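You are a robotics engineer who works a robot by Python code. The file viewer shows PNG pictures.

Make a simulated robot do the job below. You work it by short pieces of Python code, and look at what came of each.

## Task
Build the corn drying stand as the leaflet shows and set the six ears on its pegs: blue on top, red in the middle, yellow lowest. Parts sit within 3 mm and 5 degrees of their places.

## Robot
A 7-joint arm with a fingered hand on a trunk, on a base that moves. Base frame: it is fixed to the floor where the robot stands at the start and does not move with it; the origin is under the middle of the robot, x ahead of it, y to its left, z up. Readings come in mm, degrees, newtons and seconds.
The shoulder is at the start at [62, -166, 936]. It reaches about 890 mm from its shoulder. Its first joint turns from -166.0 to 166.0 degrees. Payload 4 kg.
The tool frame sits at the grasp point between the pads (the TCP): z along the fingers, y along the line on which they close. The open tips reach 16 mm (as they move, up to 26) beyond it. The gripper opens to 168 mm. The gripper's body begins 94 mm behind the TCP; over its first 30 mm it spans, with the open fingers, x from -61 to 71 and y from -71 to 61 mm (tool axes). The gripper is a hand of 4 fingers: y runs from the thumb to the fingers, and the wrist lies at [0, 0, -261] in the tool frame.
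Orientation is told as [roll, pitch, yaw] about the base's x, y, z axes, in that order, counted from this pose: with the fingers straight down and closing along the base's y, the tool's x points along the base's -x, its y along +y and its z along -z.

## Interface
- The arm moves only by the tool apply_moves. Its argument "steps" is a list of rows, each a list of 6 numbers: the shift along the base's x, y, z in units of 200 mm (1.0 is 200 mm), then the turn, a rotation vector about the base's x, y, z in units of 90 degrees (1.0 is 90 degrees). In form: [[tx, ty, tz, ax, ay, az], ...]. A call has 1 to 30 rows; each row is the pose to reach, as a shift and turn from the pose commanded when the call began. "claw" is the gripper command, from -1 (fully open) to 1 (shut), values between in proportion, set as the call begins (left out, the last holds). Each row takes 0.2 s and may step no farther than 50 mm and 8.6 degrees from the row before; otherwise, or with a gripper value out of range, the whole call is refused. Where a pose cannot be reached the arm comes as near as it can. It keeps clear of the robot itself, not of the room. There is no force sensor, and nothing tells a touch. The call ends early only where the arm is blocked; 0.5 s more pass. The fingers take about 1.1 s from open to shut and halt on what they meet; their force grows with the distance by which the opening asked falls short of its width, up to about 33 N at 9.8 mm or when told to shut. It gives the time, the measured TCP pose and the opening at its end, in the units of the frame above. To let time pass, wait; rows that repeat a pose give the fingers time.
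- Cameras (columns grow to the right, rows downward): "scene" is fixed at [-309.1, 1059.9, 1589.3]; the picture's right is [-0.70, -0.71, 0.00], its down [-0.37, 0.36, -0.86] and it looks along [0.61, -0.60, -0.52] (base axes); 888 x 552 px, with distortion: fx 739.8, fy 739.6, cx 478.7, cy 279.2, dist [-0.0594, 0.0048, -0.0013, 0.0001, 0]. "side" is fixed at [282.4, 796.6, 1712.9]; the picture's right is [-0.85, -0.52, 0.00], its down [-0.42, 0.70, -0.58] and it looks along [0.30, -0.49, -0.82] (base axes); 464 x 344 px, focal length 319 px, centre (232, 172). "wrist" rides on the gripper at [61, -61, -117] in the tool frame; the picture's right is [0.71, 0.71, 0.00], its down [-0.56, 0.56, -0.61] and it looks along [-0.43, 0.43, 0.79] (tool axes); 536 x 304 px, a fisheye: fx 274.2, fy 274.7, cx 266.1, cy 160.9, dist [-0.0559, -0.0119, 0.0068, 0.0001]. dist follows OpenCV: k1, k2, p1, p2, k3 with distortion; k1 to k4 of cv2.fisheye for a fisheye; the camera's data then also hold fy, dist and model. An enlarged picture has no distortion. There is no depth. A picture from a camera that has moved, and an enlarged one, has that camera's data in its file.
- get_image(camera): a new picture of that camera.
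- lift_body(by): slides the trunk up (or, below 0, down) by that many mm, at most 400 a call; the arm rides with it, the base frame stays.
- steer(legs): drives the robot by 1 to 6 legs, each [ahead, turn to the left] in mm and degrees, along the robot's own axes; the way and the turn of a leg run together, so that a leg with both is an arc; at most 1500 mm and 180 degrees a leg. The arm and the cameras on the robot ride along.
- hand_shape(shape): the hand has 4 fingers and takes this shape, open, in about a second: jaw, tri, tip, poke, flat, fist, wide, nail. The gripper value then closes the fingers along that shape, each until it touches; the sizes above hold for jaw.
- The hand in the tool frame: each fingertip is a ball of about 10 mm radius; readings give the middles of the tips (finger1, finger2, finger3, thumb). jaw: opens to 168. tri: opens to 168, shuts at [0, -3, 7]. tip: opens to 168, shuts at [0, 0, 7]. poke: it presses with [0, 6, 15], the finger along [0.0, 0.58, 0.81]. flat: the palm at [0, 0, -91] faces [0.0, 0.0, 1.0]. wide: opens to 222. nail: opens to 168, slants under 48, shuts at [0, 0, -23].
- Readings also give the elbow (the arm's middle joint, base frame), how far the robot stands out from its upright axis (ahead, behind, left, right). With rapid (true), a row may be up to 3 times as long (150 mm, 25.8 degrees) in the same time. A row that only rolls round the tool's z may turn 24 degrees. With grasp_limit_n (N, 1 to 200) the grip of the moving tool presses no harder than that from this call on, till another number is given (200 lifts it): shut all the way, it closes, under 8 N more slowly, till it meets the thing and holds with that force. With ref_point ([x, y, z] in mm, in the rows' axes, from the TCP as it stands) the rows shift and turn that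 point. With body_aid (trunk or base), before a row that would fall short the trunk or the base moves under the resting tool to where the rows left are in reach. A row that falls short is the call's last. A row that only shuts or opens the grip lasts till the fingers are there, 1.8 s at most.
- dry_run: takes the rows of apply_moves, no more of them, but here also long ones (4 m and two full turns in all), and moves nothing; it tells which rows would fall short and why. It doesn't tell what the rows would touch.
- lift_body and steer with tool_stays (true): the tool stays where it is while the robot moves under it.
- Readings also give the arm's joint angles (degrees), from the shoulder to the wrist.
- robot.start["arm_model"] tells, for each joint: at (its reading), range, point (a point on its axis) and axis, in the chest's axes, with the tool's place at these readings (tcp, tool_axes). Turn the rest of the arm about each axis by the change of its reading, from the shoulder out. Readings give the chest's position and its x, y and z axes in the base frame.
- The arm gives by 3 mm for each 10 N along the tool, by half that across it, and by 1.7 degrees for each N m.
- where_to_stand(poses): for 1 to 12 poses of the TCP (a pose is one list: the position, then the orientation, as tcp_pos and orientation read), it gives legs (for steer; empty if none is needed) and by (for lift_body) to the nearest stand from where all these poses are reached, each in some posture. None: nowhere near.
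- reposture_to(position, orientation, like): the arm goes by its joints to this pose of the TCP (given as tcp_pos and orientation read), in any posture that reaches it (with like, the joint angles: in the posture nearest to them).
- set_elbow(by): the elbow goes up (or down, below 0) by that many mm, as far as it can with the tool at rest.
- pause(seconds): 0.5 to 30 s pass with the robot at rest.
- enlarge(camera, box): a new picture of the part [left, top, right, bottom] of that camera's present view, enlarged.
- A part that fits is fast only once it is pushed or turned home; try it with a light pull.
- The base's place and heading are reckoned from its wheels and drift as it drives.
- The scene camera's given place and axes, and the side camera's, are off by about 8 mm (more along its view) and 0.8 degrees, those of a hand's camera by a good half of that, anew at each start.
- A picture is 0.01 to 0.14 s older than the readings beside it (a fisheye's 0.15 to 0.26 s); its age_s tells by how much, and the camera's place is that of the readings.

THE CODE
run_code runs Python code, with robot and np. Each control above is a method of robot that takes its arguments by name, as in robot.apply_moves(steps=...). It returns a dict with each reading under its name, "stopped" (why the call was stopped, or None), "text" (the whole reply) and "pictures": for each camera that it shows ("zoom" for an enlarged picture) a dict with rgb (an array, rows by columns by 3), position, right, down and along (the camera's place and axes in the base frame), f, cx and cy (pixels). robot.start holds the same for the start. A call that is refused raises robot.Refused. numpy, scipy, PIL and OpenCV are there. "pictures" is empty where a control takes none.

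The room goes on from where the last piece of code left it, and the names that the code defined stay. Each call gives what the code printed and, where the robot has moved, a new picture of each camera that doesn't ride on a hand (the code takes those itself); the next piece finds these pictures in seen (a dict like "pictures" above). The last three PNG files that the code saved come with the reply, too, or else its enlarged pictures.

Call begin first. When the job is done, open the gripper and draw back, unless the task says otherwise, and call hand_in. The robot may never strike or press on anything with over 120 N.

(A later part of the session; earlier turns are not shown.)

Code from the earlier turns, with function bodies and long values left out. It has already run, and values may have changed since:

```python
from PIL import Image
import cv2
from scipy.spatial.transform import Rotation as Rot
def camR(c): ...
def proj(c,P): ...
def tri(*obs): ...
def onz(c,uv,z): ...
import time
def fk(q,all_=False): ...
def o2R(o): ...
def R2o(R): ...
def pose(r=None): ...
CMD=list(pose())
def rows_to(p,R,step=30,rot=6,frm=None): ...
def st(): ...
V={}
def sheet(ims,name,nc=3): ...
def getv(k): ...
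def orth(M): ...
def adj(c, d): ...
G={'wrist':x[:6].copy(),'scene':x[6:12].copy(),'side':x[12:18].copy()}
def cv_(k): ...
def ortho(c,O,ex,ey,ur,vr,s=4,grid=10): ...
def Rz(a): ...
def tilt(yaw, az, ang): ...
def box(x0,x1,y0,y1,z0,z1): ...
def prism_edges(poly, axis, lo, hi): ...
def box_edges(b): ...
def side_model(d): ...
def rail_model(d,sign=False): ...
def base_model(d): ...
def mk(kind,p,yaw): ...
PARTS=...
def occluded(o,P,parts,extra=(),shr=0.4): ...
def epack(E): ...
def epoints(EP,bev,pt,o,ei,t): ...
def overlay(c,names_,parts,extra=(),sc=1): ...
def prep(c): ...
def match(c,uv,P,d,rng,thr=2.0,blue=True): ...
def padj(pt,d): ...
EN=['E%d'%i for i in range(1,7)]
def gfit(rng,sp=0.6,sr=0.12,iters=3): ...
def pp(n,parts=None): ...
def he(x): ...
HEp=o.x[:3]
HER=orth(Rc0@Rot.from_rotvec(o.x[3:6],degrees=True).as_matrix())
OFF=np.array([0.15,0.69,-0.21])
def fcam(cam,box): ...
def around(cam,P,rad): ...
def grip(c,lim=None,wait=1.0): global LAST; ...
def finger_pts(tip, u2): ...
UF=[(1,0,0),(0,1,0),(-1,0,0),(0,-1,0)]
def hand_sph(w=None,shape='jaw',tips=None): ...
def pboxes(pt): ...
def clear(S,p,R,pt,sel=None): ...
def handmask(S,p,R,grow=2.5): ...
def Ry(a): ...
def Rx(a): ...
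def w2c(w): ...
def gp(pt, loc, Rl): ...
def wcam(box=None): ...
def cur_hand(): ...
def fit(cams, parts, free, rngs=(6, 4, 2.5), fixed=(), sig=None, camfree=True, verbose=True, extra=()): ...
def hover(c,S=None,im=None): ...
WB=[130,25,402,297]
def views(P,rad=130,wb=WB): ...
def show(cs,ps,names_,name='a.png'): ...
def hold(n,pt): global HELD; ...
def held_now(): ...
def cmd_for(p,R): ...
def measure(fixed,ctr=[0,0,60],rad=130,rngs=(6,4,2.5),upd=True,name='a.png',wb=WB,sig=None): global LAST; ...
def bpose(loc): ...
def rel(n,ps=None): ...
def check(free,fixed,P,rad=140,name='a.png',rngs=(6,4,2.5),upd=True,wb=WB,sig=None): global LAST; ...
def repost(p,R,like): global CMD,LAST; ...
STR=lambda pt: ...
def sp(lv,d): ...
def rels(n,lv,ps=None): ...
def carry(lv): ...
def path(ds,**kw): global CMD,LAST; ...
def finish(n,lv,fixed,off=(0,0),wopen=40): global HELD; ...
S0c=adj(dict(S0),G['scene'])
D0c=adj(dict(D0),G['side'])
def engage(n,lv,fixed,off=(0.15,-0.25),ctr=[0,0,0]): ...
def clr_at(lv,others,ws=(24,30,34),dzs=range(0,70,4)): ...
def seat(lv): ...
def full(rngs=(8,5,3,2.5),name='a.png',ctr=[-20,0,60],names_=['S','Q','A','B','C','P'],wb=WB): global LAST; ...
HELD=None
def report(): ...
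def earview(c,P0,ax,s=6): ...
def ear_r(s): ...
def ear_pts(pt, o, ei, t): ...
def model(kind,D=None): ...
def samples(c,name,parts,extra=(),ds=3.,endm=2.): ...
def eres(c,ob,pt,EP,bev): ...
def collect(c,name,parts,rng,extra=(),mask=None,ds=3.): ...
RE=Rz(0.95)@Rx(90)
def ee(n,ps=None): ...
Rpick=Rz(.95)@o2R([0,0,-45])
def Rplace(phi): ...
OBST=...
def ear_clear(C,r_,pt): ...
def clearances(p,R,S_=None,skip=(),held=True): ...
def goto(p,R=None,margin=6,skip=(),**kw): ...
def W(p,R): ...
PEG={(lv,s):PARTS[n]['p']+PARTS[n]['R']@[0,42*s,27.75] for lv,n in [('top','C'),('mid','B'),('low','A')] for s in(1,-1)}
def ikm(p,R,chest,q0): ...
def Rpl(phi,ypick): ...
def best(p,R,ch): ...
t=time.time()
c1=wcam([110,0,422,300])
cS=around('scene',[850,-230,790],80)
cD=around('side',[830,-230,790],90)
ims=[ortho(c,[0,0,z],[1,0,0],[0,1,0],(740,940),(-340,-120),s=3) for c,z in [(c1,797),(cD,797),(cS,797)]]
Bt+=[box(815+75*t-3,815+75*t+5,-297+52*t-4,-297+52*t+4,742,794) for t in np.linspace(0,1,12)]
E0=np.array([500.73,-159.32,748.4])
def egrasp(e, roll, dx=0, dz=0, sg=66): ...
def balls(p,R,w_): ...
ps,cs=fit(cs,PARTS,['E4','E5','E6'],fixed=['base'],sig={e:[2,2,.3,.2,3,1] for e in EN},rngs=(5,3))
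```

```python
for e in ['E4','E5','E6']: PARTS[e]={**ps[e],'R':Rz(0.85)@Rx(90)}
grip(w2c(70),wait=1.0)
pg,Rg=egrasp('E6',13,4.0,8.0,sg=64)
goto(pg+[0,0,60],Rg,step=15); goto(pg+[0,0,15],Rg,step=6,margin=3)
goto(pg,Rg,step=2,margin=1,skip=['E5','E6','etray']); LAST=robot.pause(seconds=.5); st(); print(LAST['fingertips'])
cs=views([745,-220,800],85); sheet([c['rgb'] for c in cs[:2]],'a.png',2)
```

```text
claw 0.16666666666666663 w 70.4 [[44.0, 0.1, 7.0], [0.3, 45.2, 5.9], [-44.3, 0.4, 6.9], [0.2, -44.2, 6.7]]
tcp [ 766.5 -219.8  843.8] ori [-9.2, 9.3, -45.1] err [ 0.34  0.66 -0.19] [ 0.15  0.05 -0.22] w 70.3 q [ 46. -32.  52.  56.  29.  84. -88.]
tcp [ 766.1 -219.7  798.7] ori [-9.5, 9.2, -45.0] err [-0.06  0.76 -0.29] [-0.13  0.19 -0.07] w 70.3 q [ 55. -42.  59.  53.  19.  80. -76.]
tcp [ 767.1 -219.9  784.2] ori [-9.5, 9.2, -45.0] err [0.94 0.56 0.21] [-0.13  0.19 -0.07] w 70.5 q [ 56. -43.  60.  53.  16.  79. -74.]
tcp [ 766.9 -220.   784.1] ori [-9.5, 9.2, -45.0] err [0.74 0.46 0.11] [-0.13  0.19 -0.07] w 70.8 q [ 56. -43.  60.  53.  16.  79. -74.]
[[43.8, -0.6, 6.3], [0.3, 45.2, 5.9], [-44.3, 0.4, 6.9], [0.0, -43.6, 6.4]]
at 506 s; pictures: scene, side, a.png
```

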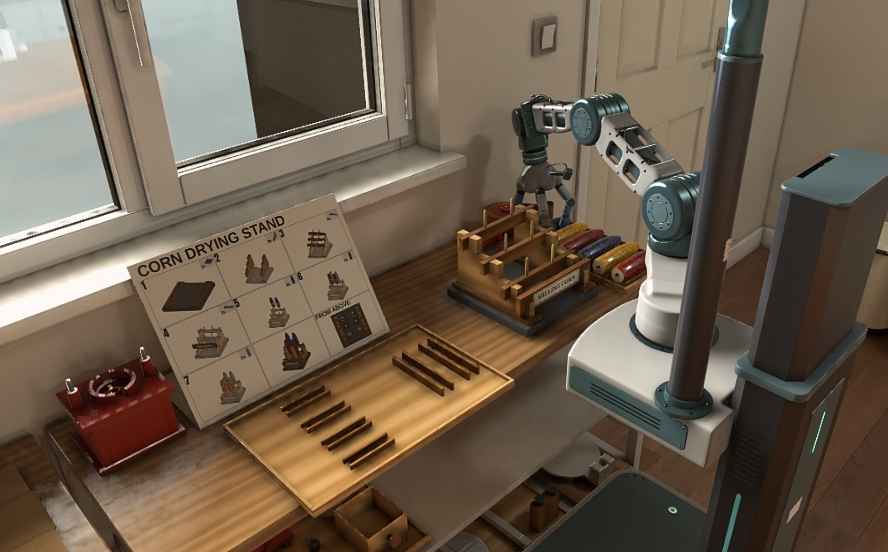

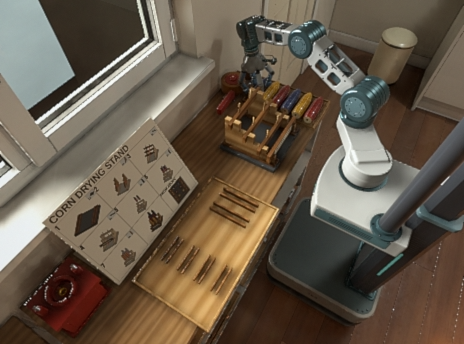

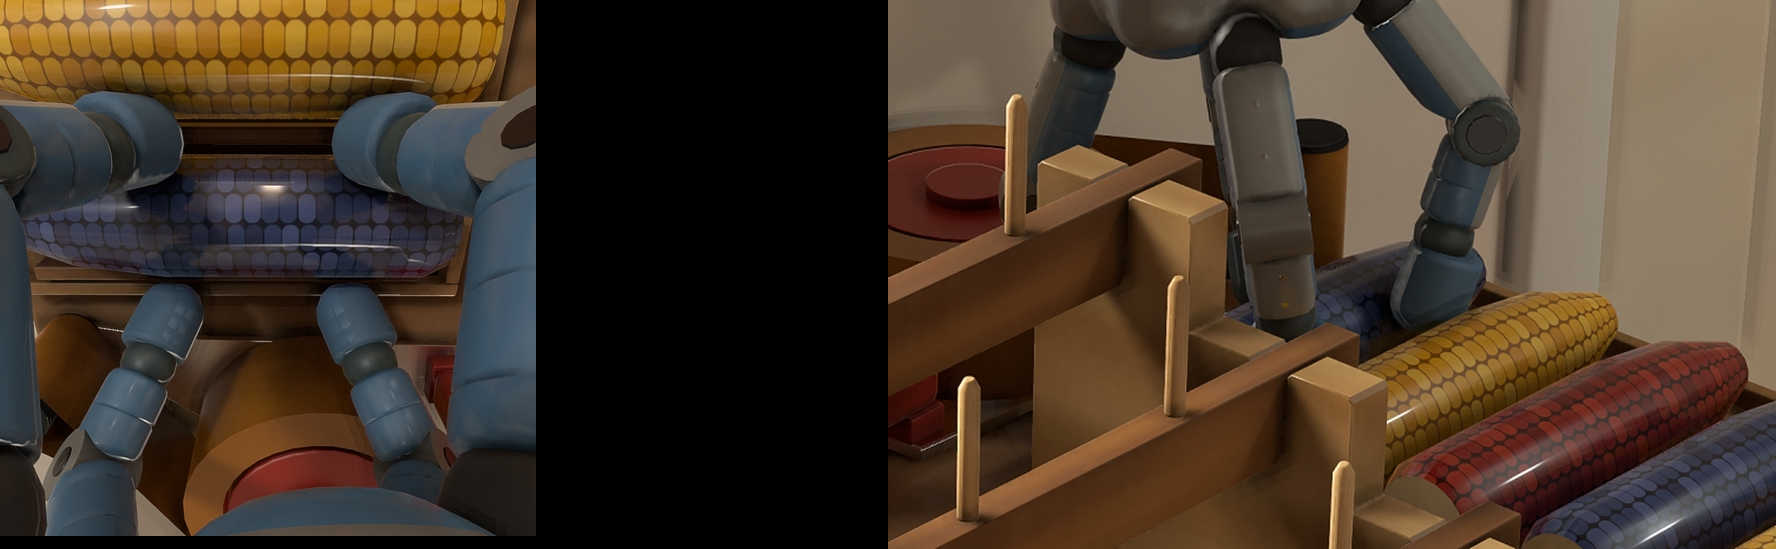

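```python
goto(CMD[0]+[0,0,-2],step=1,margin=0,skip=['E5','E6','etray']); LAST=robot.pause(seconds=.5); st(); print(LAST['fingertips'])
esig={e:[4,3,3,2,3,3] for e in EN}
ps,cs=check(['E5','E6'],['E4'],[745,-220,790],85,sig=esig,name=None,upd=False)
grip(1,lim=5,wait=1.0); grip(1,lim=10,wait=0.5); st()
ps,cs=check(['E5','E6'],['E4'],[745,-220,790],85,sig=esig,rngs=(10,6,3))
```

```text
tcp [ 766.  -220.6  782.6] ori [-9.4, 9.3, -45.1] err [-0.16 -0.14  0.61] [ 0.01  0.19 -0.19] w 70.6 q [ 56. -43.  60.  54.  16.  78. -74.]
tcp [ 766.1 -220.7  782.7] ori [-9.4, 9.2, -45.1] err [-0.06 -0.24  0.71] [-0.06  0.12 -0.19] w 70.8 q [ 56. -43.  60.  54.  16.  78. -74.]
[[44.8, 0.2, 7.0], [0.3, 45.2, 5.9], [-44.3, 0.4, 6.9], [0.1, -45.0, 6.8]]
n 487 med 0.33 inl 0.80
  E5 [ 709.65 -155.06  768.79] [90.01  0.   -0.74] moved [ 1.58  1.49 -0.55  0.01  0.   -1.59] sd [0.62 0.61 1.   0.57 3.   0.37]
  E6 [ 760.04 -156.84  769.09] [89.99  0.    0.84] moved [ 0.14 -0.99 -0.36 -0.01  0.   -0.01] sd [0.57 1.18 0.81 0.52 3.   0.39]
  cam scene [-0.05 -0.11  0.01  0.   -0.   -0.  ]
  cam side [ 0.2   0.13  0.01 -0.    0.    0.  ]
  cam wrist [ 0.1   0.12  0.09 -0.02  0.02  0.03]
claw 1 w 61.7 [[37.0, 0.1, 6.0], [-0.1, 42.2, 6.4], [-42.2, -0.4, 5.9], [0.4, -37.2, 5.9]]
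claw 1 w 58.5 [[35.5, 0.2, 5.2], [-0.6, 39.5, 5.6], [-39.4, 0.8, 5.9], [0.2, -34.6, 5.5]]
tcp [ 766.7 -220.7  782.4] ori [-9.3, 9.1, -45.1] err [ 0.54 -0.24  0.41] [-0.06 -0.02 -0.2 ] w 58.5 q [ 56. -43.  60.  54.  15.  78. -73.]
n 517 med 0.62 inl 0.70
  E5 [ 707.28 -155.65  766.67] [88.55 -0.01 -0.73] moved [-0.79  0.9  -2.67 -1.45 -0.01 -1.58] sd [0.5  0.52 0.64 0.36 3.   0.26]
  E6 [ 760.23 -155.84  771.27] [91.07  0.03  2.14] moved [0.34 0.02 1.82 1.07 0.06 1.29] sd [0.59 0.78 0.81 0.53 3.   0.37]
  cam scene [ 0.1   0.3   0.02 -0.    0.    0.  ]
  cam side [ 0.2   0.48  0.1  -0.    0.    0.  ]
  cam wrist [-0.31 -0.58 -0.52  0.09 -0.06 -0.06]
at 511 s; pictures: scene, side, a.png
```

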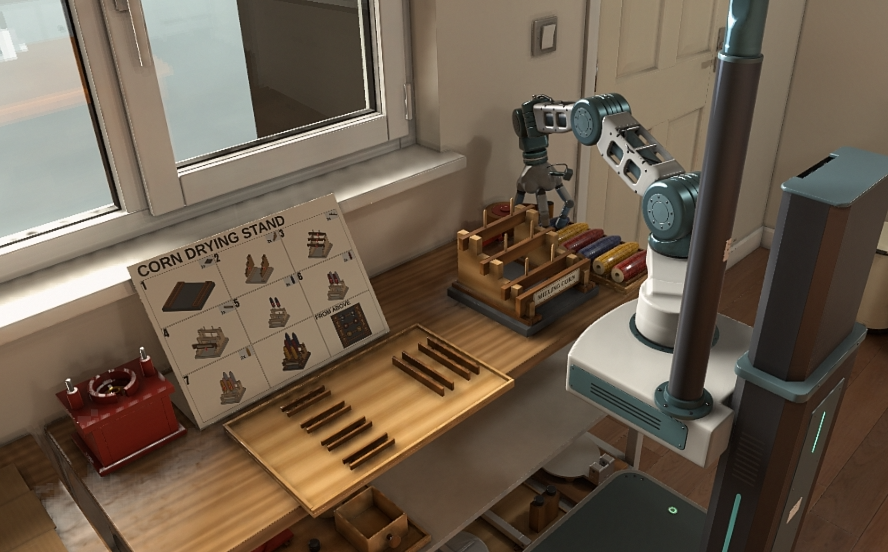

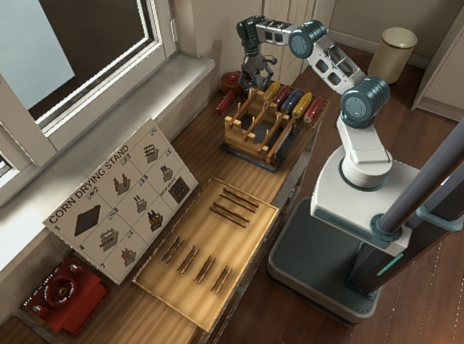

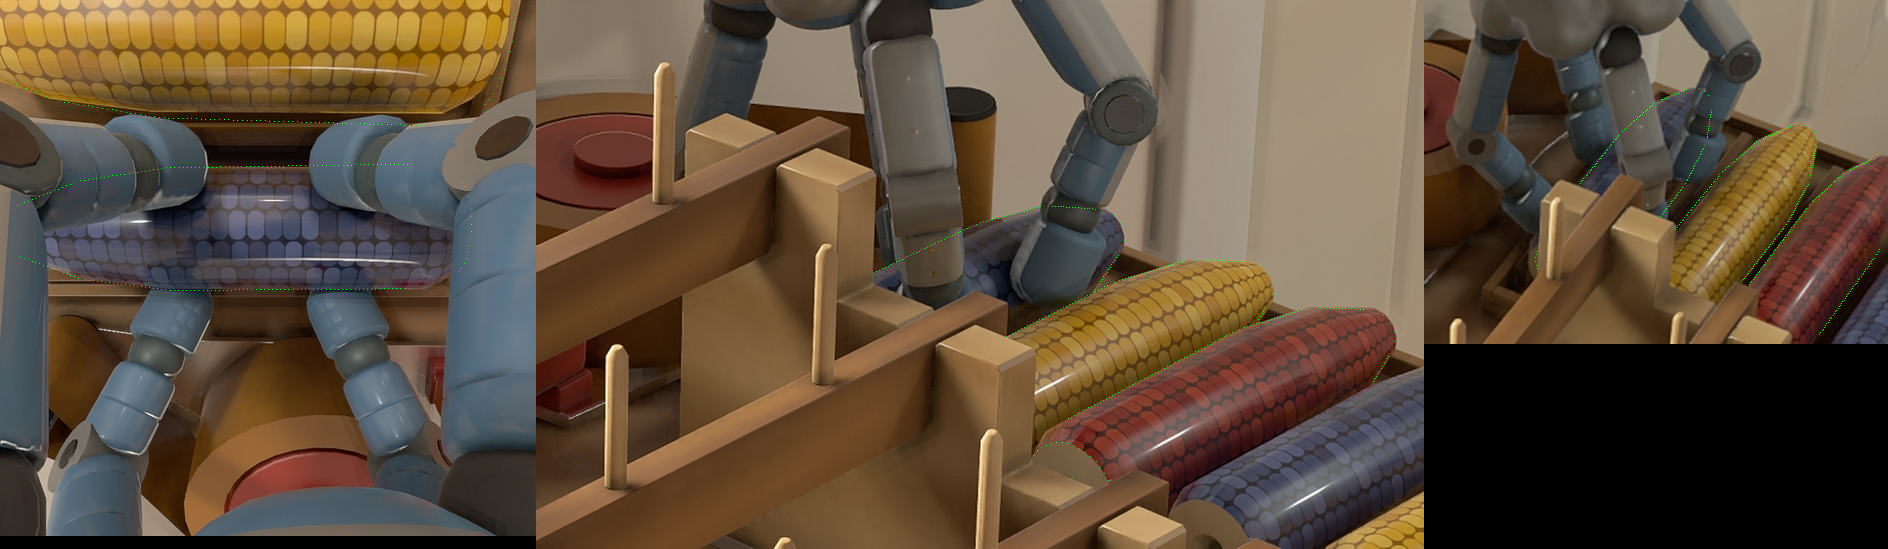

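```python
hold('E6',PARTS['E6'])
goto(CMD[0]+[0,0,8],step=2,margin=0,skip=['E5','etray']); LAST=robot.pause(seconds=.5)
w1=wcam([190,90,350,230]); print(LAST['gripper_width'],LAST['fingertips'])
LAST=robot.pause(seconds=10); w2=wcam([190,90,350,230]); print(LAST['gripper_width'],LAST['fingertips'])
sheet([overlay(w1,['E6'],{'E6':held_now()}),overlay(w2,['E6'],{'E6':held_now()})],'a.png',2)
def shift(a,b,box):
    x0,y0,x1,y1=box; f=lambda i:cv2.cvtColor(i['rgb'],cv2.COLOR_RGB2GRAY)[y0:y1,x0:x1].astype(np.float32)
    return cv2.phaseCorrelate(f(a),f(b),cv2.createHanningWindow((x1-x0,y1-y0),cv2.CV_32F))
print(w1['f'],shift(w1,w2,(200,200,340,340)))
```

```text
tcp [ 766.6 -221.2  790.4] ori [-9.5, 9.1, -45.1] err [ 0.44 -0.74  0.41] [-0.2   0.12 -0.17] w 58.8 q [ 56. -43.  60.  54.  17.  79. -75.]
58.7 [[35.5, 0.2, 5.2], [-0.6, 39.5, 5.6], [-39.4, 0.8, 5.9], [0.2, -34.6, 5.5]]
59.0 [[34.0, -0.5, 4.9], [-0.6, 39.5, 5.6], [-39.4, 0.8, 5.9], [-0.6, -33.5, 6.2]]
863.0 ((-0.9789275527735697, 1.2792629088159941), 0.8480135623687579)
at 523 s; pictures: scene, side, a.png
```

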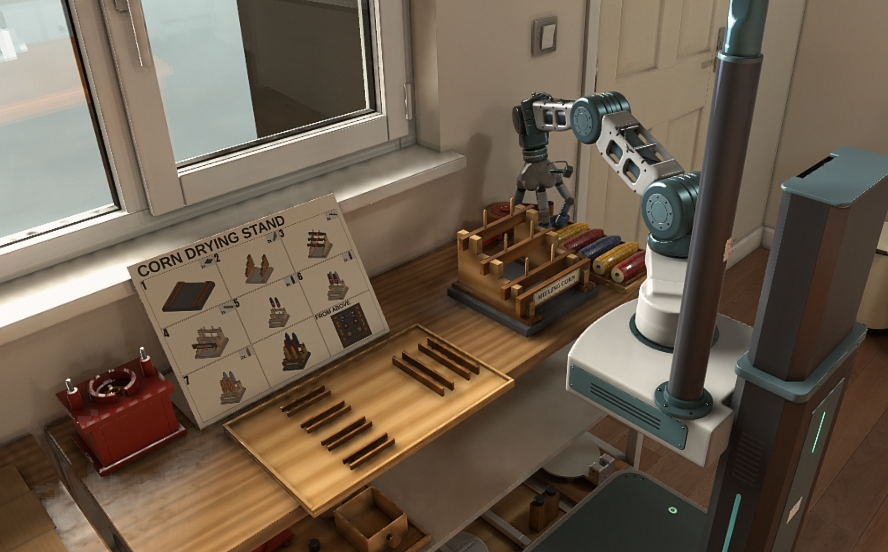

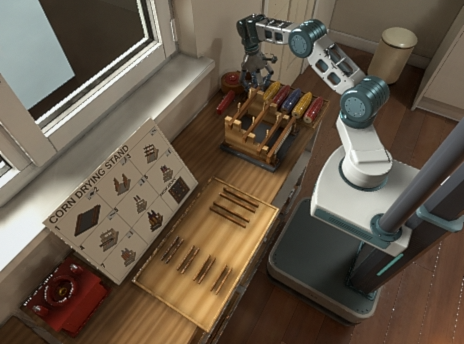

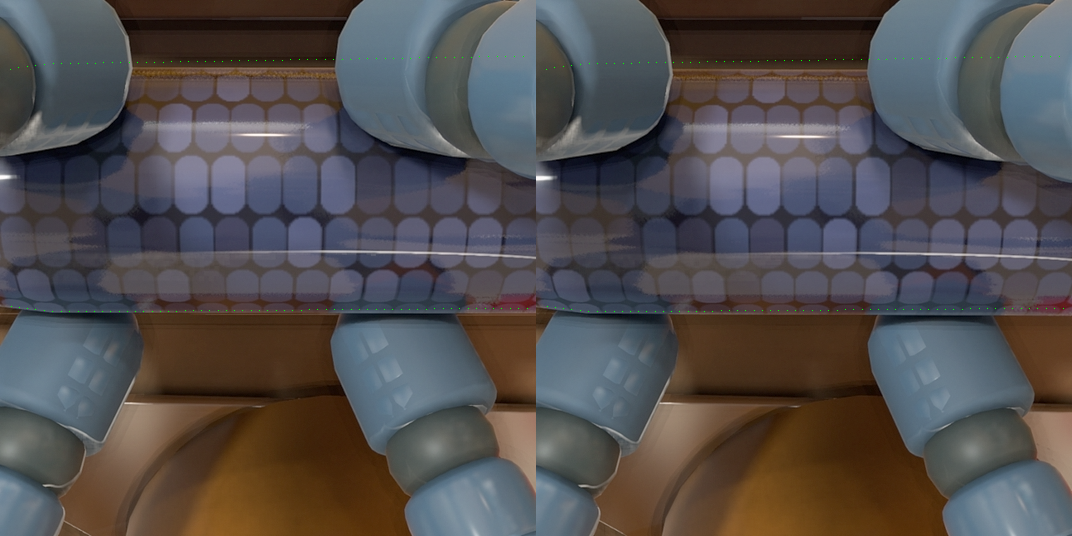

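```python
goto(CMD[0]+[0,0,30],step=5,margin=0,skip=['E5','etray']); goto(CMD[0]+[-25,0,110],step=15,margin=2)
def emeasure(fixed,rad=100,rngs=(12,8,5,3),name='a.png',upd=True,sig=[4,4,4,3,3,3],wb=WB,off=[0,0,0]):
    global LAST
    LAST=robot.pause(seconds=0.3); n=HELD['n']; pt=held_now(); cs=views(pt['p']+pt['R'][:,2]*50+off,rad,wb)
    ps,cs=fit(cs,PARTS,[n],fixed=fixed,rngs=rngs,sig={n:sig})
    if upd: PARTS[n]=ps[n]; hold(n,ps[n])
    if name: show(cs,ps,[n]+list(fixed),name)
    h=(ps[n]['p']-CMD[0]-OFF)@CMD[1]; z=CMD[1].T@ps[n]['R'][:,2]; s=-(h@z); m=h+z*s
    print('in hand: s at TCP %.1f'%s,'axis point',m,'axis',z.round(3),'tips',[round(float(np.hypot(*t[:2])),1) for t in LAST['fingertips']])
    return ps,cs
ps,cs=emeasure(['C','P'])
```

```text
tcp [ 766.5 -220.8  821.1] ori [-9.4, 9.1, -45.1] err [ 0.34 -0.34  1.11] [-0.13  0.05 -0.19] w 59.2 q [ 53. -40.  56.  54.  22.  82. -80.]
DRY would fall short: row 6, 7, 8 (row 6: the arm can't take that pose from this posture; short by 8.0 mm and 0.0 degrees; another posture of the arm reaches the last pose; with body_aid the robot looks for a place from which the rows are in reach)
fingertips at the last pose, as now bent (base frame): [[716.0, -197.0, 930.0], [766.0, -192.0, 918.0], [767.0, -247.0, 918.0], [717.0, -245.0, 930.0]]
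Traceback (most recent call last):
  File "code79", line 2, in <module>
    goto(CMD[0]+[0,0,30],step=5,margin=0,skip=['E5','etray']); goto(CMD[0]+[-25,0,110],step=15,margin=2)
                                                               ~~~~^^^^^^^^^^^^^^^^^^^^^^^^^^^^^^^^^^^^^
  File "code71", line 27, in goto
    return _goto(p,R_,**kw)
  File "code9", line 20, in goto
    if 'fall' in d['text'] and 'no row' not in d['text'].lower(): print('DRY',d['text']); raise RuntimeError('dry')
                                                                                          ^^^^^^^^^^^^^^^^^^^^^^^^^
RuntimeError: dry
at 525 s; pictures: scene, side
```

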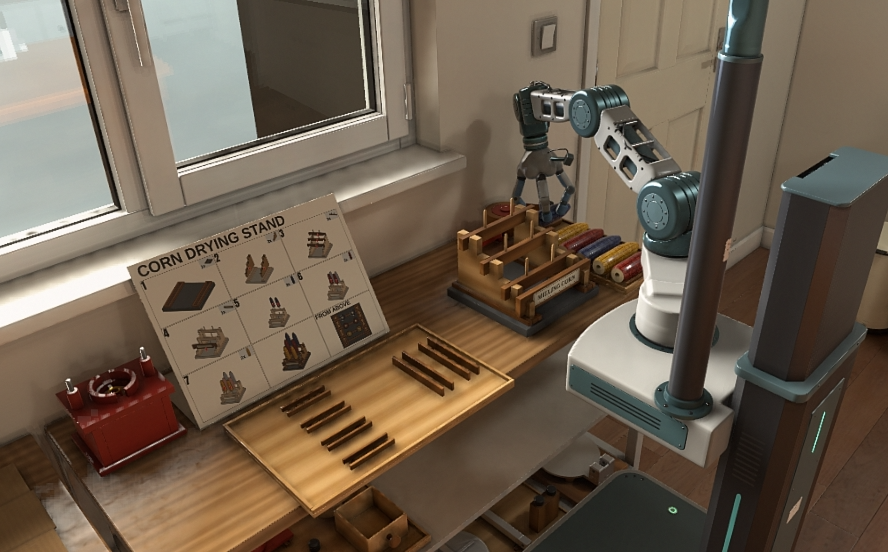

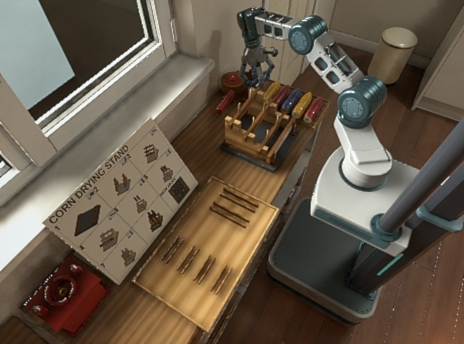

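```python
def emeasure(fixed,rad=100,rngs=(12,8,5,3),name='a.png',upd=True,sig=[4,4,4,3,3,3],wb=WB,off=[0,0,0]):
    global LAST
    LAST=robot.pause(seconds=0.5); n=HELD['n']; pt=held_now(); cs=views(pt['p']+pt['R'][:,2]*50+off,rad,wb)
    ps,cs=fit(cs,PARTS,[n],fixed=fixed,rngs=rngs,sig={n:sig})
    if upd: PARTS[n]=ps[n]; hold(n,ps[n])
    if name: show(cs,ps,[n]+list(fixed),name)
    h=(ps[n]['p']-CMD[0]-OFF)@CMD[1]; z=CMD[1].T@ps[n]['R'][:,2]; s=-(h@z); m=h+z*s
    print('in hand: s at TCP %.1f'%s,'axis point',m,'axis',z.round(3),'tips',[round(float(np.hypot(*t[:2])),1) for t in LAST['fingertips']])
    return ps,cs
goto([735,-222,870],Rpick,step=12,rot=3,margin=3)
goto([660,-235,960],Rpick,step=20)
ps,cs=emeasure(['C','B'])
```

```text
tcp [ 735.1 -221.6  870.5] ori [-0.1, 0.0, -44.1] err [0.1 0.4 0.5] [-0.07  0.07 -0.05] w 58.9 q [ 78. -65.  42.  67.   0.  71. -59.]
tcp [ 658.  -234.7  960.7] ori [0.0, -0.1, -44.1] err [-2.   0.3  0.7] [-0.07 -0.07 -0.05] w 58.9 q [ 86. -69.  26.  75.   0.  79. -62.]
n 322 med 0.23 inl 0.92
  E6 [ 660.45 -169.94  945.47] [ 89.78 -12.96   0.73] moved [ 3.99  0.4  -2.92 -0.97 -0.02 -1.76] sd [0.52 0.76 0.44 0.29 3.   0.31]
  cam scene [-0.02 -0.01 -0.01  0.   -0.   -0.  ]
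  cam side [-0.01 -0.07 -0.03  0.   -0.   -0.  ]
  cam wrist [ 0.13 -0.16  0.11  0.03  0.03  0.06]
in hand: s at TCP 64.4 axis point [-0.8   0.72 14.07] axis [-0.7  -0.71 -0.  ] tips [34.0, 39.5, 39.4, 33.5]
at 528 s; pictures: scene, side, a.png
```

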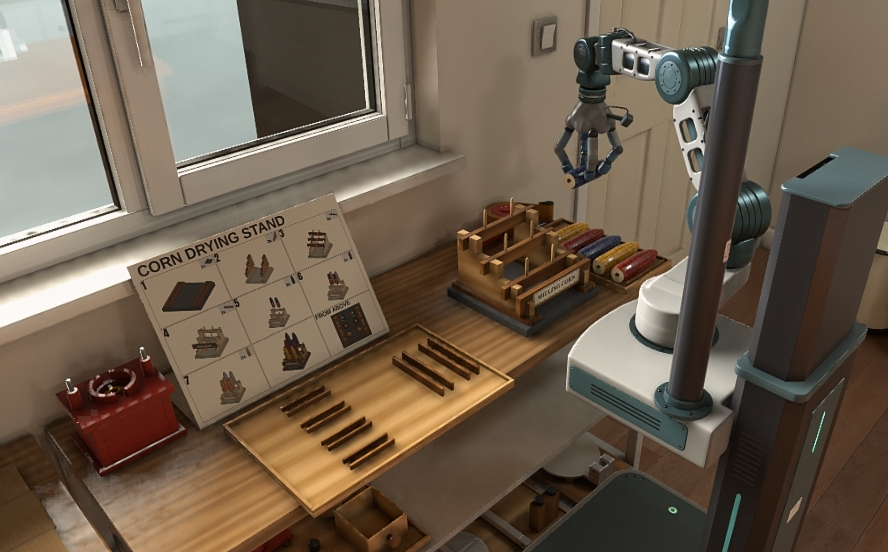

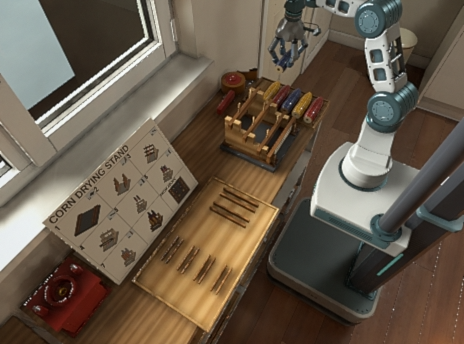

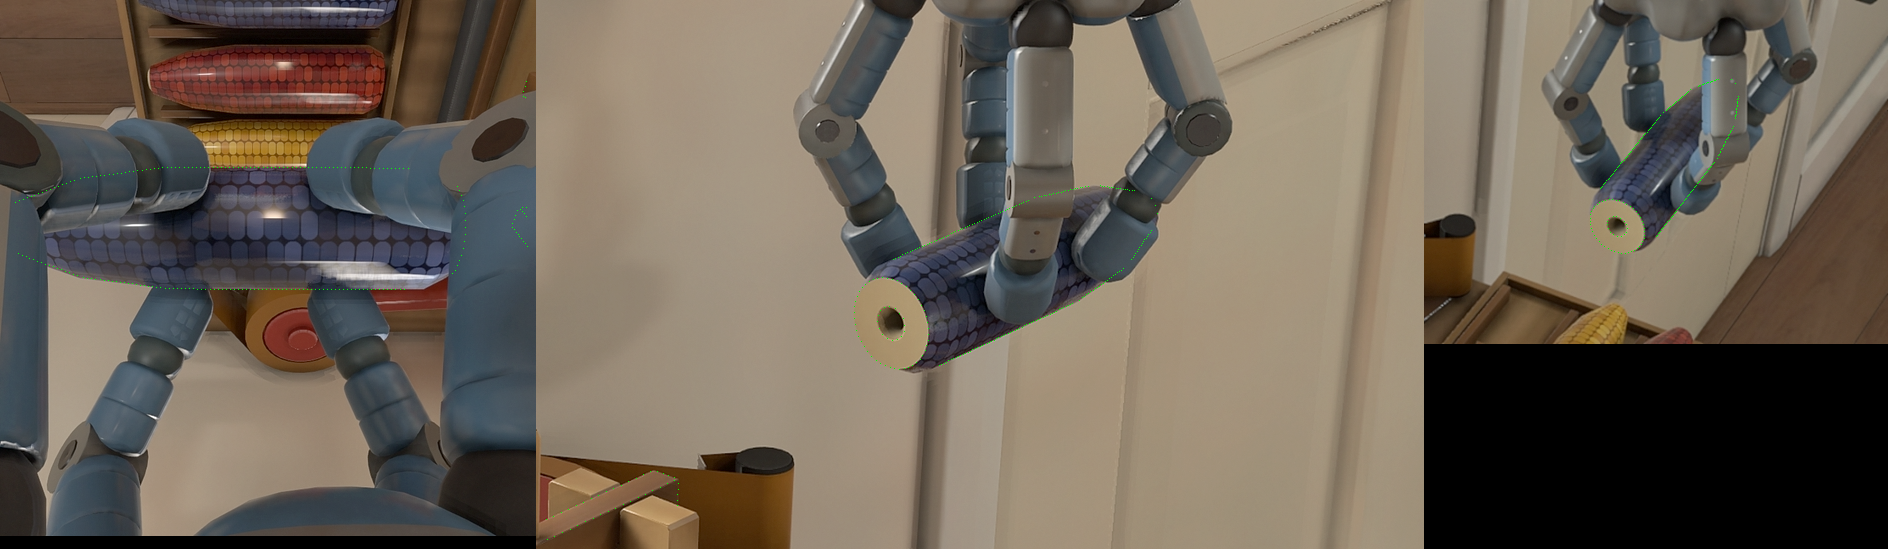

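```python
for uv in [(463,343),(463,250),(463,170),(420,343)]: print(uv,onz(D0c,uv,0))
for uv in [(887,340),(887,551),(887,450)]: print(uv,onz(S0c,uv,0))
ims=[]
for k in ['r4_raw','b6_raw','b4_raw','r0_raw']:
    c=adj(V[k],G['wrist']); im=cv2.resize(c['rgb'],None,fx=1.6,fy=1.6)
    for X,col in [(-260,(0,255,0)),(-400,(255,0,0)),(-600,(255,255,0))]:
        for u in proj(c,[[X,y,0] for y in range(-300,401,25)]): cv2.circle(im,(int(u[0]*1.6),int(u[1]*1.6)),2,col,-1)
    ims.append(im)
sheet(ims,'a.png',2)
```

```text
(463, 343) [-544.31   43.01    0.  ]
(463, 250) [-469.19 -452.32    0.  ]
(463, 170) [ -379.66 -1042.62     0.  ]
(420, 343) [-369.72  149.15    0.  ]
(887, 340) [  229.13 -1619.48     0.  ]
(887, 551) [-140.29 -607.27   -0.  ]
(887, 450) [    5.89 -1003.57     0.  ]
at 528 s; pictures: a.png
```

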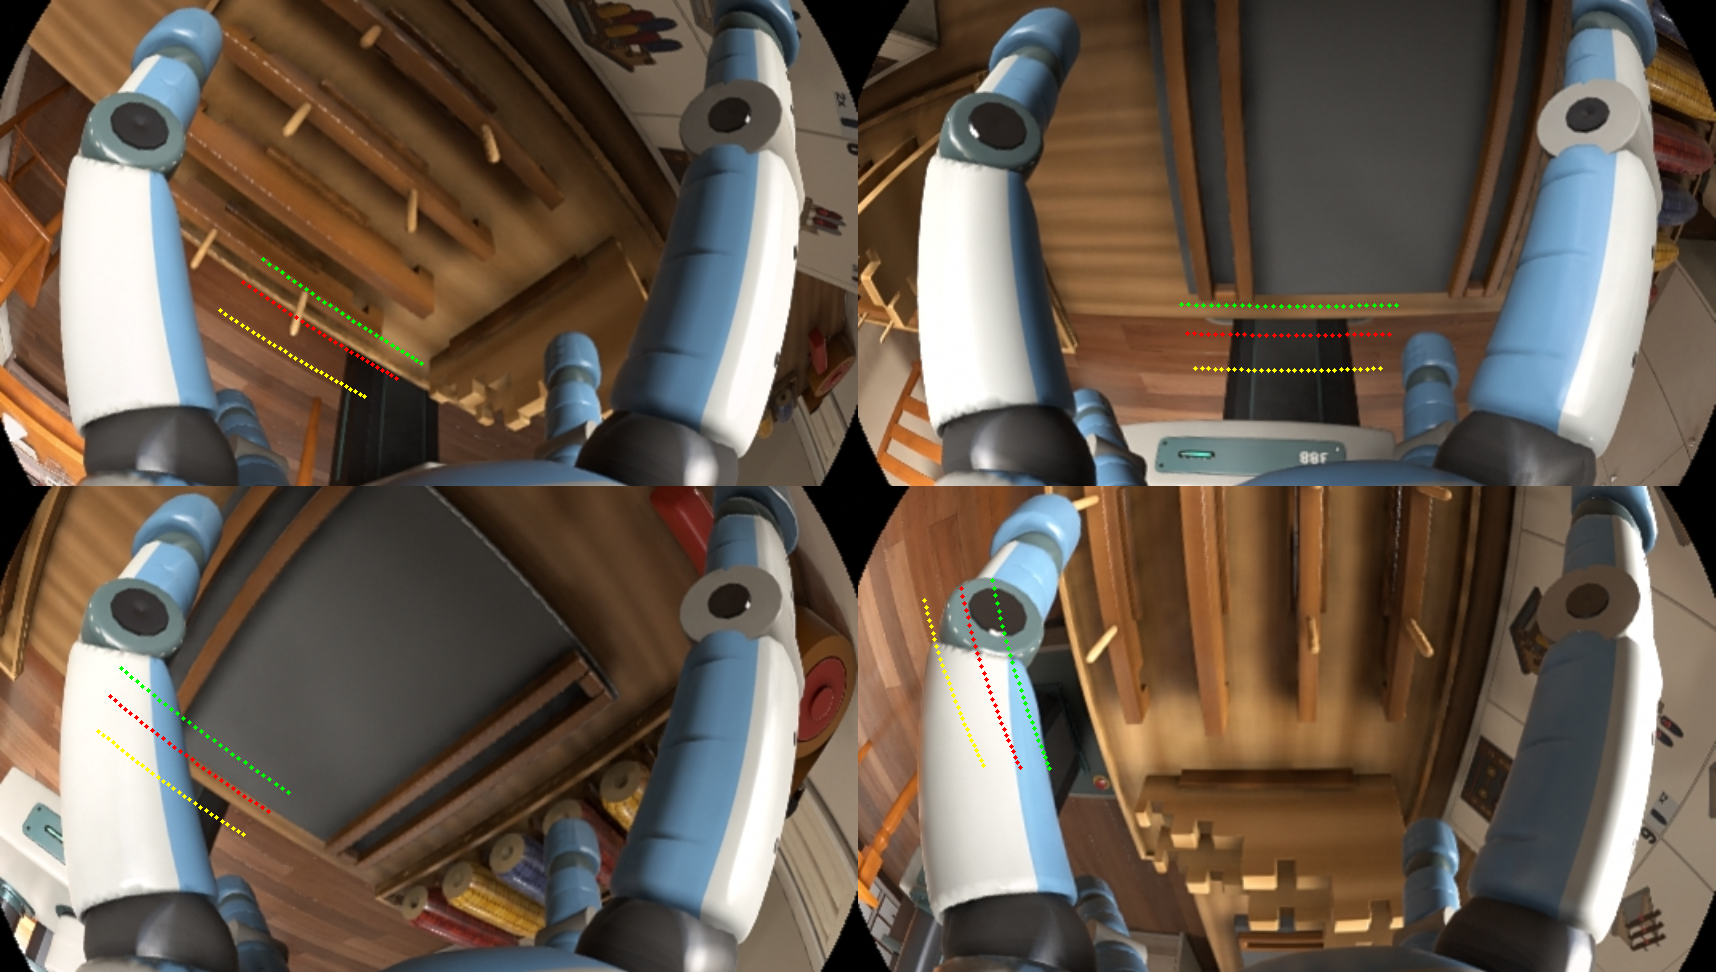

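```python
def drive(d,turn=0):
    global LAST,CMD
    p0,R0_=pose(); h0=LAST['robot x, y, heading'][2]
    LAST=robot.steer(legs=[[float(d),float(turn)]]); 
    if LAST['stopped']: print('STOPPED',LAST['text'])
    h1=LAST['robot x, y, heading'][2]; CMD=[pose()[0],Rz(h1-h0)@CMD[1]]; print(LAST['robot x, y, heading']); st()
drive(-250)
def eupright(butt,phi):
    # command pose that stands the held ear upright, butt at the given point, hand pointing to azimuth phi
    z=HELD['R'][:,2]; f=np.array([0,0,1.]); f=f-z*(f@z); f/=np.linalg.norm(f)
    A_=np.stack([f,np.cross(z,f),z],1); R=Rz(phi)@A_.T
    return np.array(butt)-OFF-R@HELD['p'],R
p1,R1=eupright([560,-120,1000],5); print(p1,R2o(R1))
rows=rows_to(p1,R1,30,7); print(len(rows),robot.dry_run(steps=rows)['text'])
print(best(p1,R1,np.array([-81,52,1016.])),best(*eupright(PEG[('top',1)],5),np.array([-81,52,1016.])))
```

```text
[-87.3, 51.2, 0.5]
tcp [ 407.  -235.   959.5] ori [-0.1, 0.1, -44.1] err [0. 0. 0.] [-0.    0.14 -0.25] w 58.9 q [ 86. -69.  26.  75.   0.  79. -62.]
[ 545.93 -122.98 1064.62] [-89.69 -44.73  94.78]
18 every row is in reach
fingertips at the last pose, as now bent (base frame): [[553.0, -146.0, 1041.0], [550.0, -94.0, 1037.0], [550.0, -94.0, 1093.0], [553.0, -146.0, 1089.0]]
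(np.float64(20.333641564472913), array([ 102.34,  -91.62,   20.91,  116.59,  -22.53,  -45.01, -151.67])) (np.float64(43.27986127134666), array([  66.03,  -91.72,   46.67,   99.27,   33.83,  -50.62, -107.79]))
at 531 s; pictures: scene, side
```

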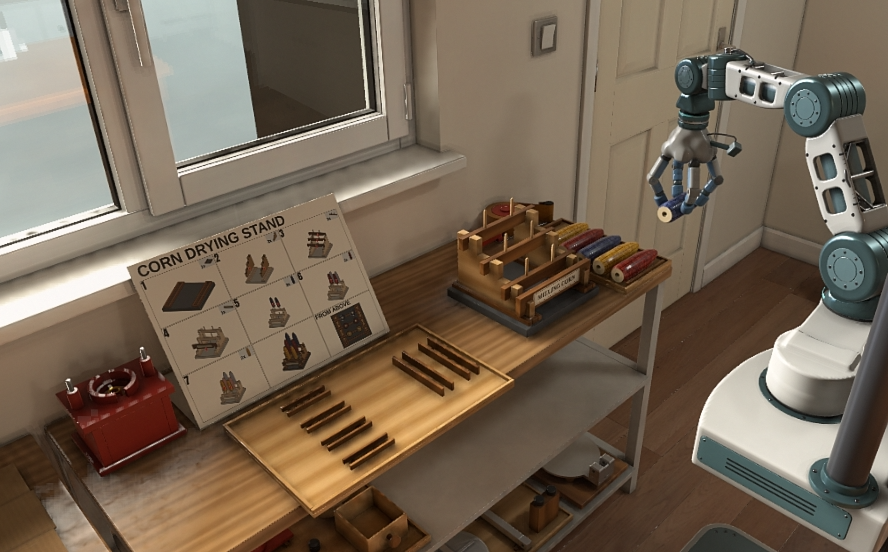

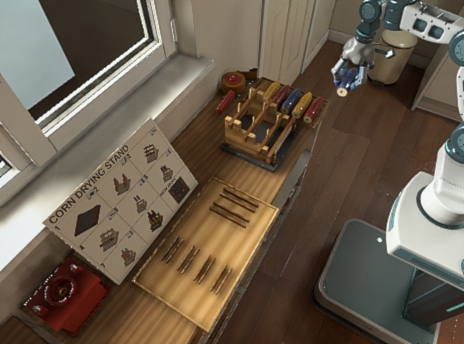

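```python
import inspect
WSIG=[.5]*3+[.13]*3
def fit(cams,parts,free,rngs=(6,4,2.5),fixed=(),sig=None,verbose=True,extra=(),wsig=None):
    parts={k:dict(v) for k,v in parts.items()}; cams=list(cams); hm=handmask(cur_hand(),CMD[0]+OFF,CMD[1]); sig=sig or {}
    EPs={n:(epack(model(parts[n]['kind'])[0]),model(parts[n]['kind'])[2]) for n in list(free)+list(fixed)}
    groups=sorted({c['cam'] for c in cams}); x=np.zeros(6*len(free)+6*len(groups)); P0={n:parts[n] for n in free}; C0=list(cams)
    for c in C0: prep(c)
    pri=np.concatenate([np.array(sig.get(n,[5,5,5,3,3,3]),float) for n in free]+[np.array((wsig or WSIG) if g=='wrist' else [.3]*3+[.005]*3) for g in groups])
    def unpack(x):
        ps=dict(parts)
        for i,n in enumerate(free): ps[n]=padj(P0[n],x[6*i:6*i+6])
        return ps,[adj(c,x[6*(len(free)+groups.index(c['cam'])):][:6]) for c in C0]
    for rng in rngs:
        ps,cs=unpack(x); obs=[]
        for j,c in enumerate(cs):
            for n in list(free)+list(fixed):
                ob=collect(c,n,ps,rng,extra,hm)
                if ob: obs.append((j,ob))
        def res(x):
            ps,cs=unpack(x); return np.concatenate([eres(cs[j],ob,ps[ob['name']],*EPs[ob['name']]) for j,ob in obs])
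        for it in range(4):
            r0=res(x); J=np.stack([(res(x+1e-2*e)-r0)/1e-2 for e in np.eye(len(x))],1); w=1/(1+(r0/(.25*rng))**2)/4
            H=J.T@(J*w[:,None])+np.diag(1/pri**2); x=x-np.linalg.solve(H,J.T@(w*r0)+x/pri**2)
    ps,cs=unpack(x); sd=np.sqrt(np.diag(np.linalg.inv(H))); r0=res(x)
    if verbose:
        print('n',len(r0),'med %.2f'%np.median(np.abs(r0)),'inl %.2f'%np.mean(np.abs(r0)<1))
        for i,n in enumerate(free): print(' ',n,ps[n]['p'],'moved',x[6*i:6*i+6],'sd',sd[6*i:6*i+6])
        if 'wrist' in groups: i=len(free)+groups.index('wrist'); print('  wrist',x[6*i:6*i+6],'sd',sd[6*i:6*i+6])
    return ps,cs
STAND=['base','P','Q','A','B','C','S']
def reloc(fixed,wb=[90,0,442,304],name=None,rngs=(14,9,5,3,2.5)):
    global LAST,CMD
    LAST=robot.pause(seconds=0.5)
    if HELD: held_now()
    c=wcam(wb); ps,cs=fit([c],PARTS,[],fixed=fixed,rngs=rngs,wsig=[4,4,4,.3,.3,.3])
    c2=cs[0]; R=camR(c2)@HER.T; p=c2['position']-R@HEp-OFF
    print('reloc shift',p-CMD[0],'turn',Rot.from_matrix(R@CMD[1].T).as_rotvec(degrees=True))
    if name: show(cs,ps,fixed,name)
    return p,orth(R)
p1,R1=eupright([580,-20,975],5)
goto(p1,R1,step=30,rot=7,margin=15)
pr,Rr_=reloc(STAND,name='b.png')
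```

```text
tcp [ 567.2  -22.6 1040.3] ori [-89.6, -45.0, 94.7] err [1.27 0.38 0.68] [ 0.26  0.09 -0.02] w 58.7 q [  88. -104.   23.  121.   18.  -52. -120.]
n 152 med 0.22 inl 0.96
  wrist [-0.46 -2.03  1.42  0.13 -0.09  0.06] sd [1.42 1.24 1.38 0.24 0.26 0.25]
reloc shift [ 2.63 -0.73  0.67] turn [ 0.1  -0.03 -0.13]
at 536 s; pictures: scene, side, b.png
```

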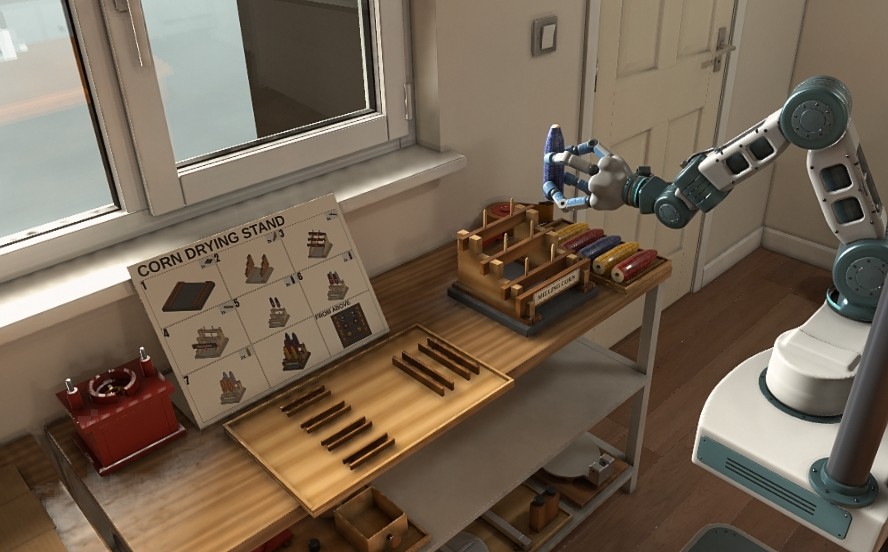

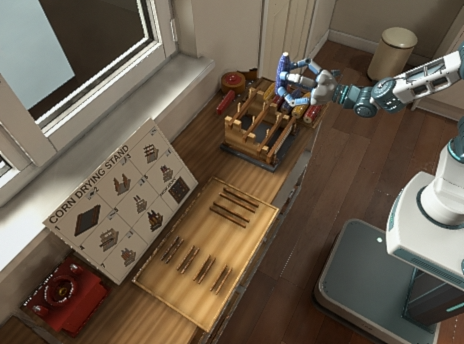

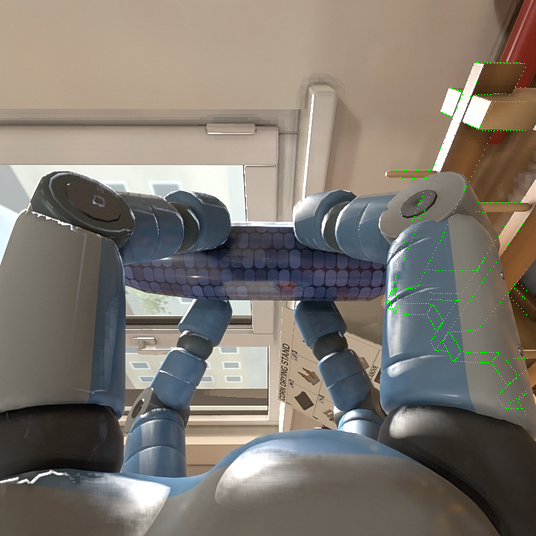

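```python
CMD[0]=CMD[0]+(pr-CMD[0])*0.8
def emeasure(fixed,rad=100,rngs=(12,8,5,3),name='a.png',upd=True,sig=[3,3,3,2,2,2],wb=[90,0,442,304],off=[0,0,0],ws=1.5):
    global LAST
    LAST=robot.pause(seconds=0.5); n=HELD['n']; pt=held_now(); cs=views(pt['p']+pt['R'][:,2]*55+off,rad,wb)
    ps,cs=fit(cs,PARTS,[n],fixed=fixed,rngs=rngs,sig={n:sig},wsig=[ws]*3+[.2]*3)
    if upd: PARTS[n]=ps[n]; hold(n,ps[n])
    if name: show(cs,ps,[n]+list(fixed),name)
    h=(ps[n]['p']-CMD[0]-OFF)@CMD[1]; z=CMD[1].T@ps[n]['R'][:,2]; s=-(h@z); m=h+z*s
    print('in hand: s at TCP %.1f'%s,'axis point',m,'tips',[round(float(np.hypot(*t[:2])),1) for t in LAST['fingertips']])
    return ps,cs
def vspeg(n,k,ps=None):
    p=(ps or PARTS)[n]; z=p['R'][:,2]; d=p['p']-PEG[k]; print(n,'vs peg',d,'lean',np.degrees(z[:2])); return d,np.degrees(z[:2])
K=('top',-1); PHI=5
goto(*eupright(PEG[K]+[0,0,70],PHI),step=25,margin=10); goto(*eupright(PEG[K]+[0,0,52],PHI),step=8,margin=4)
ps,cs=emeasure(STAND,rad=115,off=[0,0,-15]); vspeg('E6',K)
```

```text
tcp [ 682.4  -24.8 1032.2] ori [-89.6, -45.0, 94.5] err [-2.52  0.87 -0.09] [ 0.26  0.09 -0.22] w 58.5 q [  74.  -84.   34.  101.    7.  -45. -130.]
tcp [ 682.7  -24.4 1012.9] ori [-89.6, -45.0, 94.5] err [-2.22  1.27 -1.39] [ 0.26  0.09 -0.22] w 58.5 q [  74.  -84.   37.  101.    8.  -48. -129.]
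n 660 med 0.30 inl 0.86
  E6 [698.87 -22.91 951.16] moved [-0.12 -0.23  1.49 -0.41  0.5  -0.  ] sd [0.39 0.47 0.39 0.25 0.21 2.  ]
  wrist [-0.34 -0.01 -0.1  -0.   -0.02  0.03] sd [0.93 0.65 0.89 0.19 0.18 0.17]
in hand: s at TCP 62.8 axis point [-0.83  0.95 14.51] tips [34.0, 39.5, 39.4, 33.5]
E6 vs peg [-0.12 -0.23 53.49] lean [0.5  0.41]
at 539 s; pictures: scene, side, a.png
```

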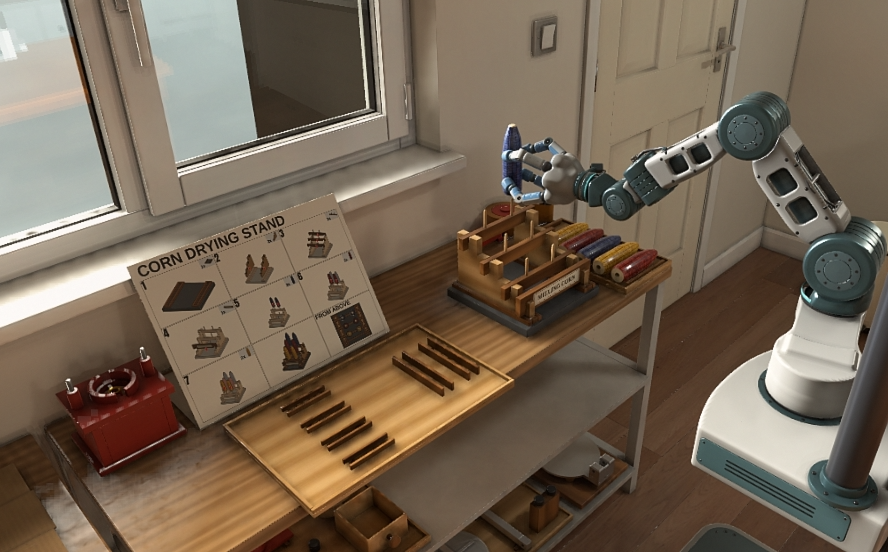

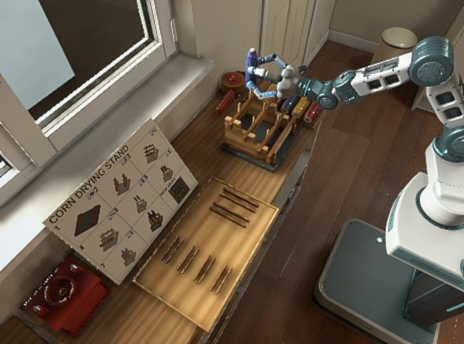

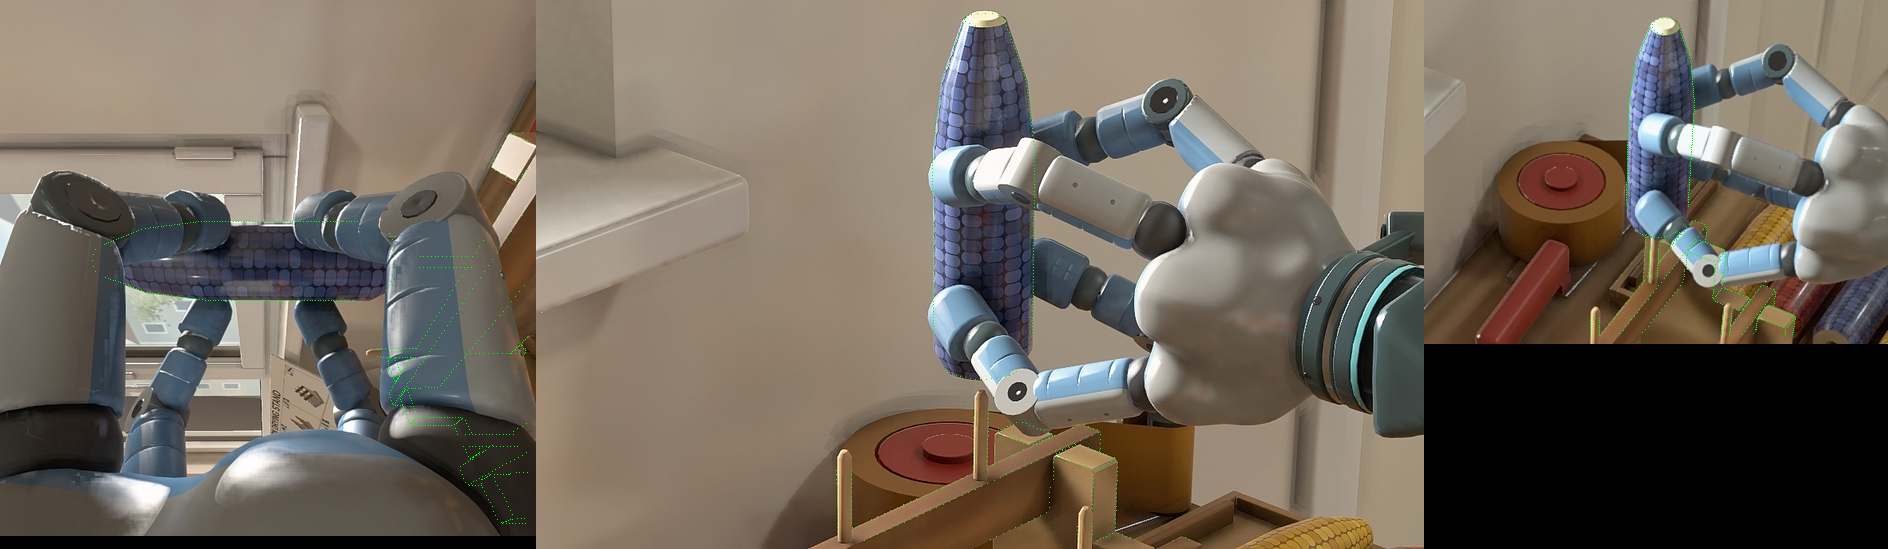

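```python
def seatclr(K,PHI,ws=(0,72,78)):
    p,R=eupright(PEG[K],PHI)
    for w_ in ws:
        cl=clearances(p+OFF,R,hand_sph(w_) if w_ else None,held=False); print(w_,{k:round(float(v),1) for k,v in cl.items() if v<25})
seatclr(K,PHI)
RAILOF={'top':'C','mid':'B','low':'A'}
goto(*eupright(PEG[K]+[0,0,44],PHI),step=3,skip=['C']); goto(*eupright(PEG[K]+[0,0,24],PHI),step=2,skip=['C'])
ps,cs=emeasure(STAND,rad=115,upd=False,rngs=(8,5,3)); vspeg('E6',K,ps)
```

```text
0 {'P': 15.6, 'C': 13.9}
72 {'P': 11.1, 'B': 24.6, 'C': 16.8}
78 {'P': 9.7, 'B': 23.5, 'C': 15.0}
tcp [ 684.2  -24.6 1003.6] ori [-90.0, -45.4, 94.8] err [-0.29  1.29 -1.06] [ 0.27  0.34 -0.2 ] w 58.5 q [  74.  -83.   38.  101.    8.  -49. -129.]
tcp [683.1 -23.6 984.4] ori [-90.0, -45.4, 94.8] err [-1.39  2.29 -0.26] [ 0.27  0.34 -0.2 ] w 57.6 q [  73.  -83.   41.  102.    9.  -52. -128.]
n 703 med 0.32 inl 0.86
  E6 [698.99 -22.57 921.66] moved [ 0.    0.11 -0.   -0.17  0.59 -0.  ] sd [0.35 0.41 0.38 0.25 0.21 2.  ]
  wrist [ 0.11 -0.01  0.13  0.04 -0.01  0.05] sd [0.68 0.57 0.6  0.17 0.18 0.17]
in hand: s at TCP 62.6 axis point [-0.88  1.24 15.19] tips [34.0, 39.5, 39.4, 33.5]
E6 vs peg [ 0.    0.11 24.  ] lean [0.59 0.17]
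at 543 s; pictures: scene, side, a.png
```

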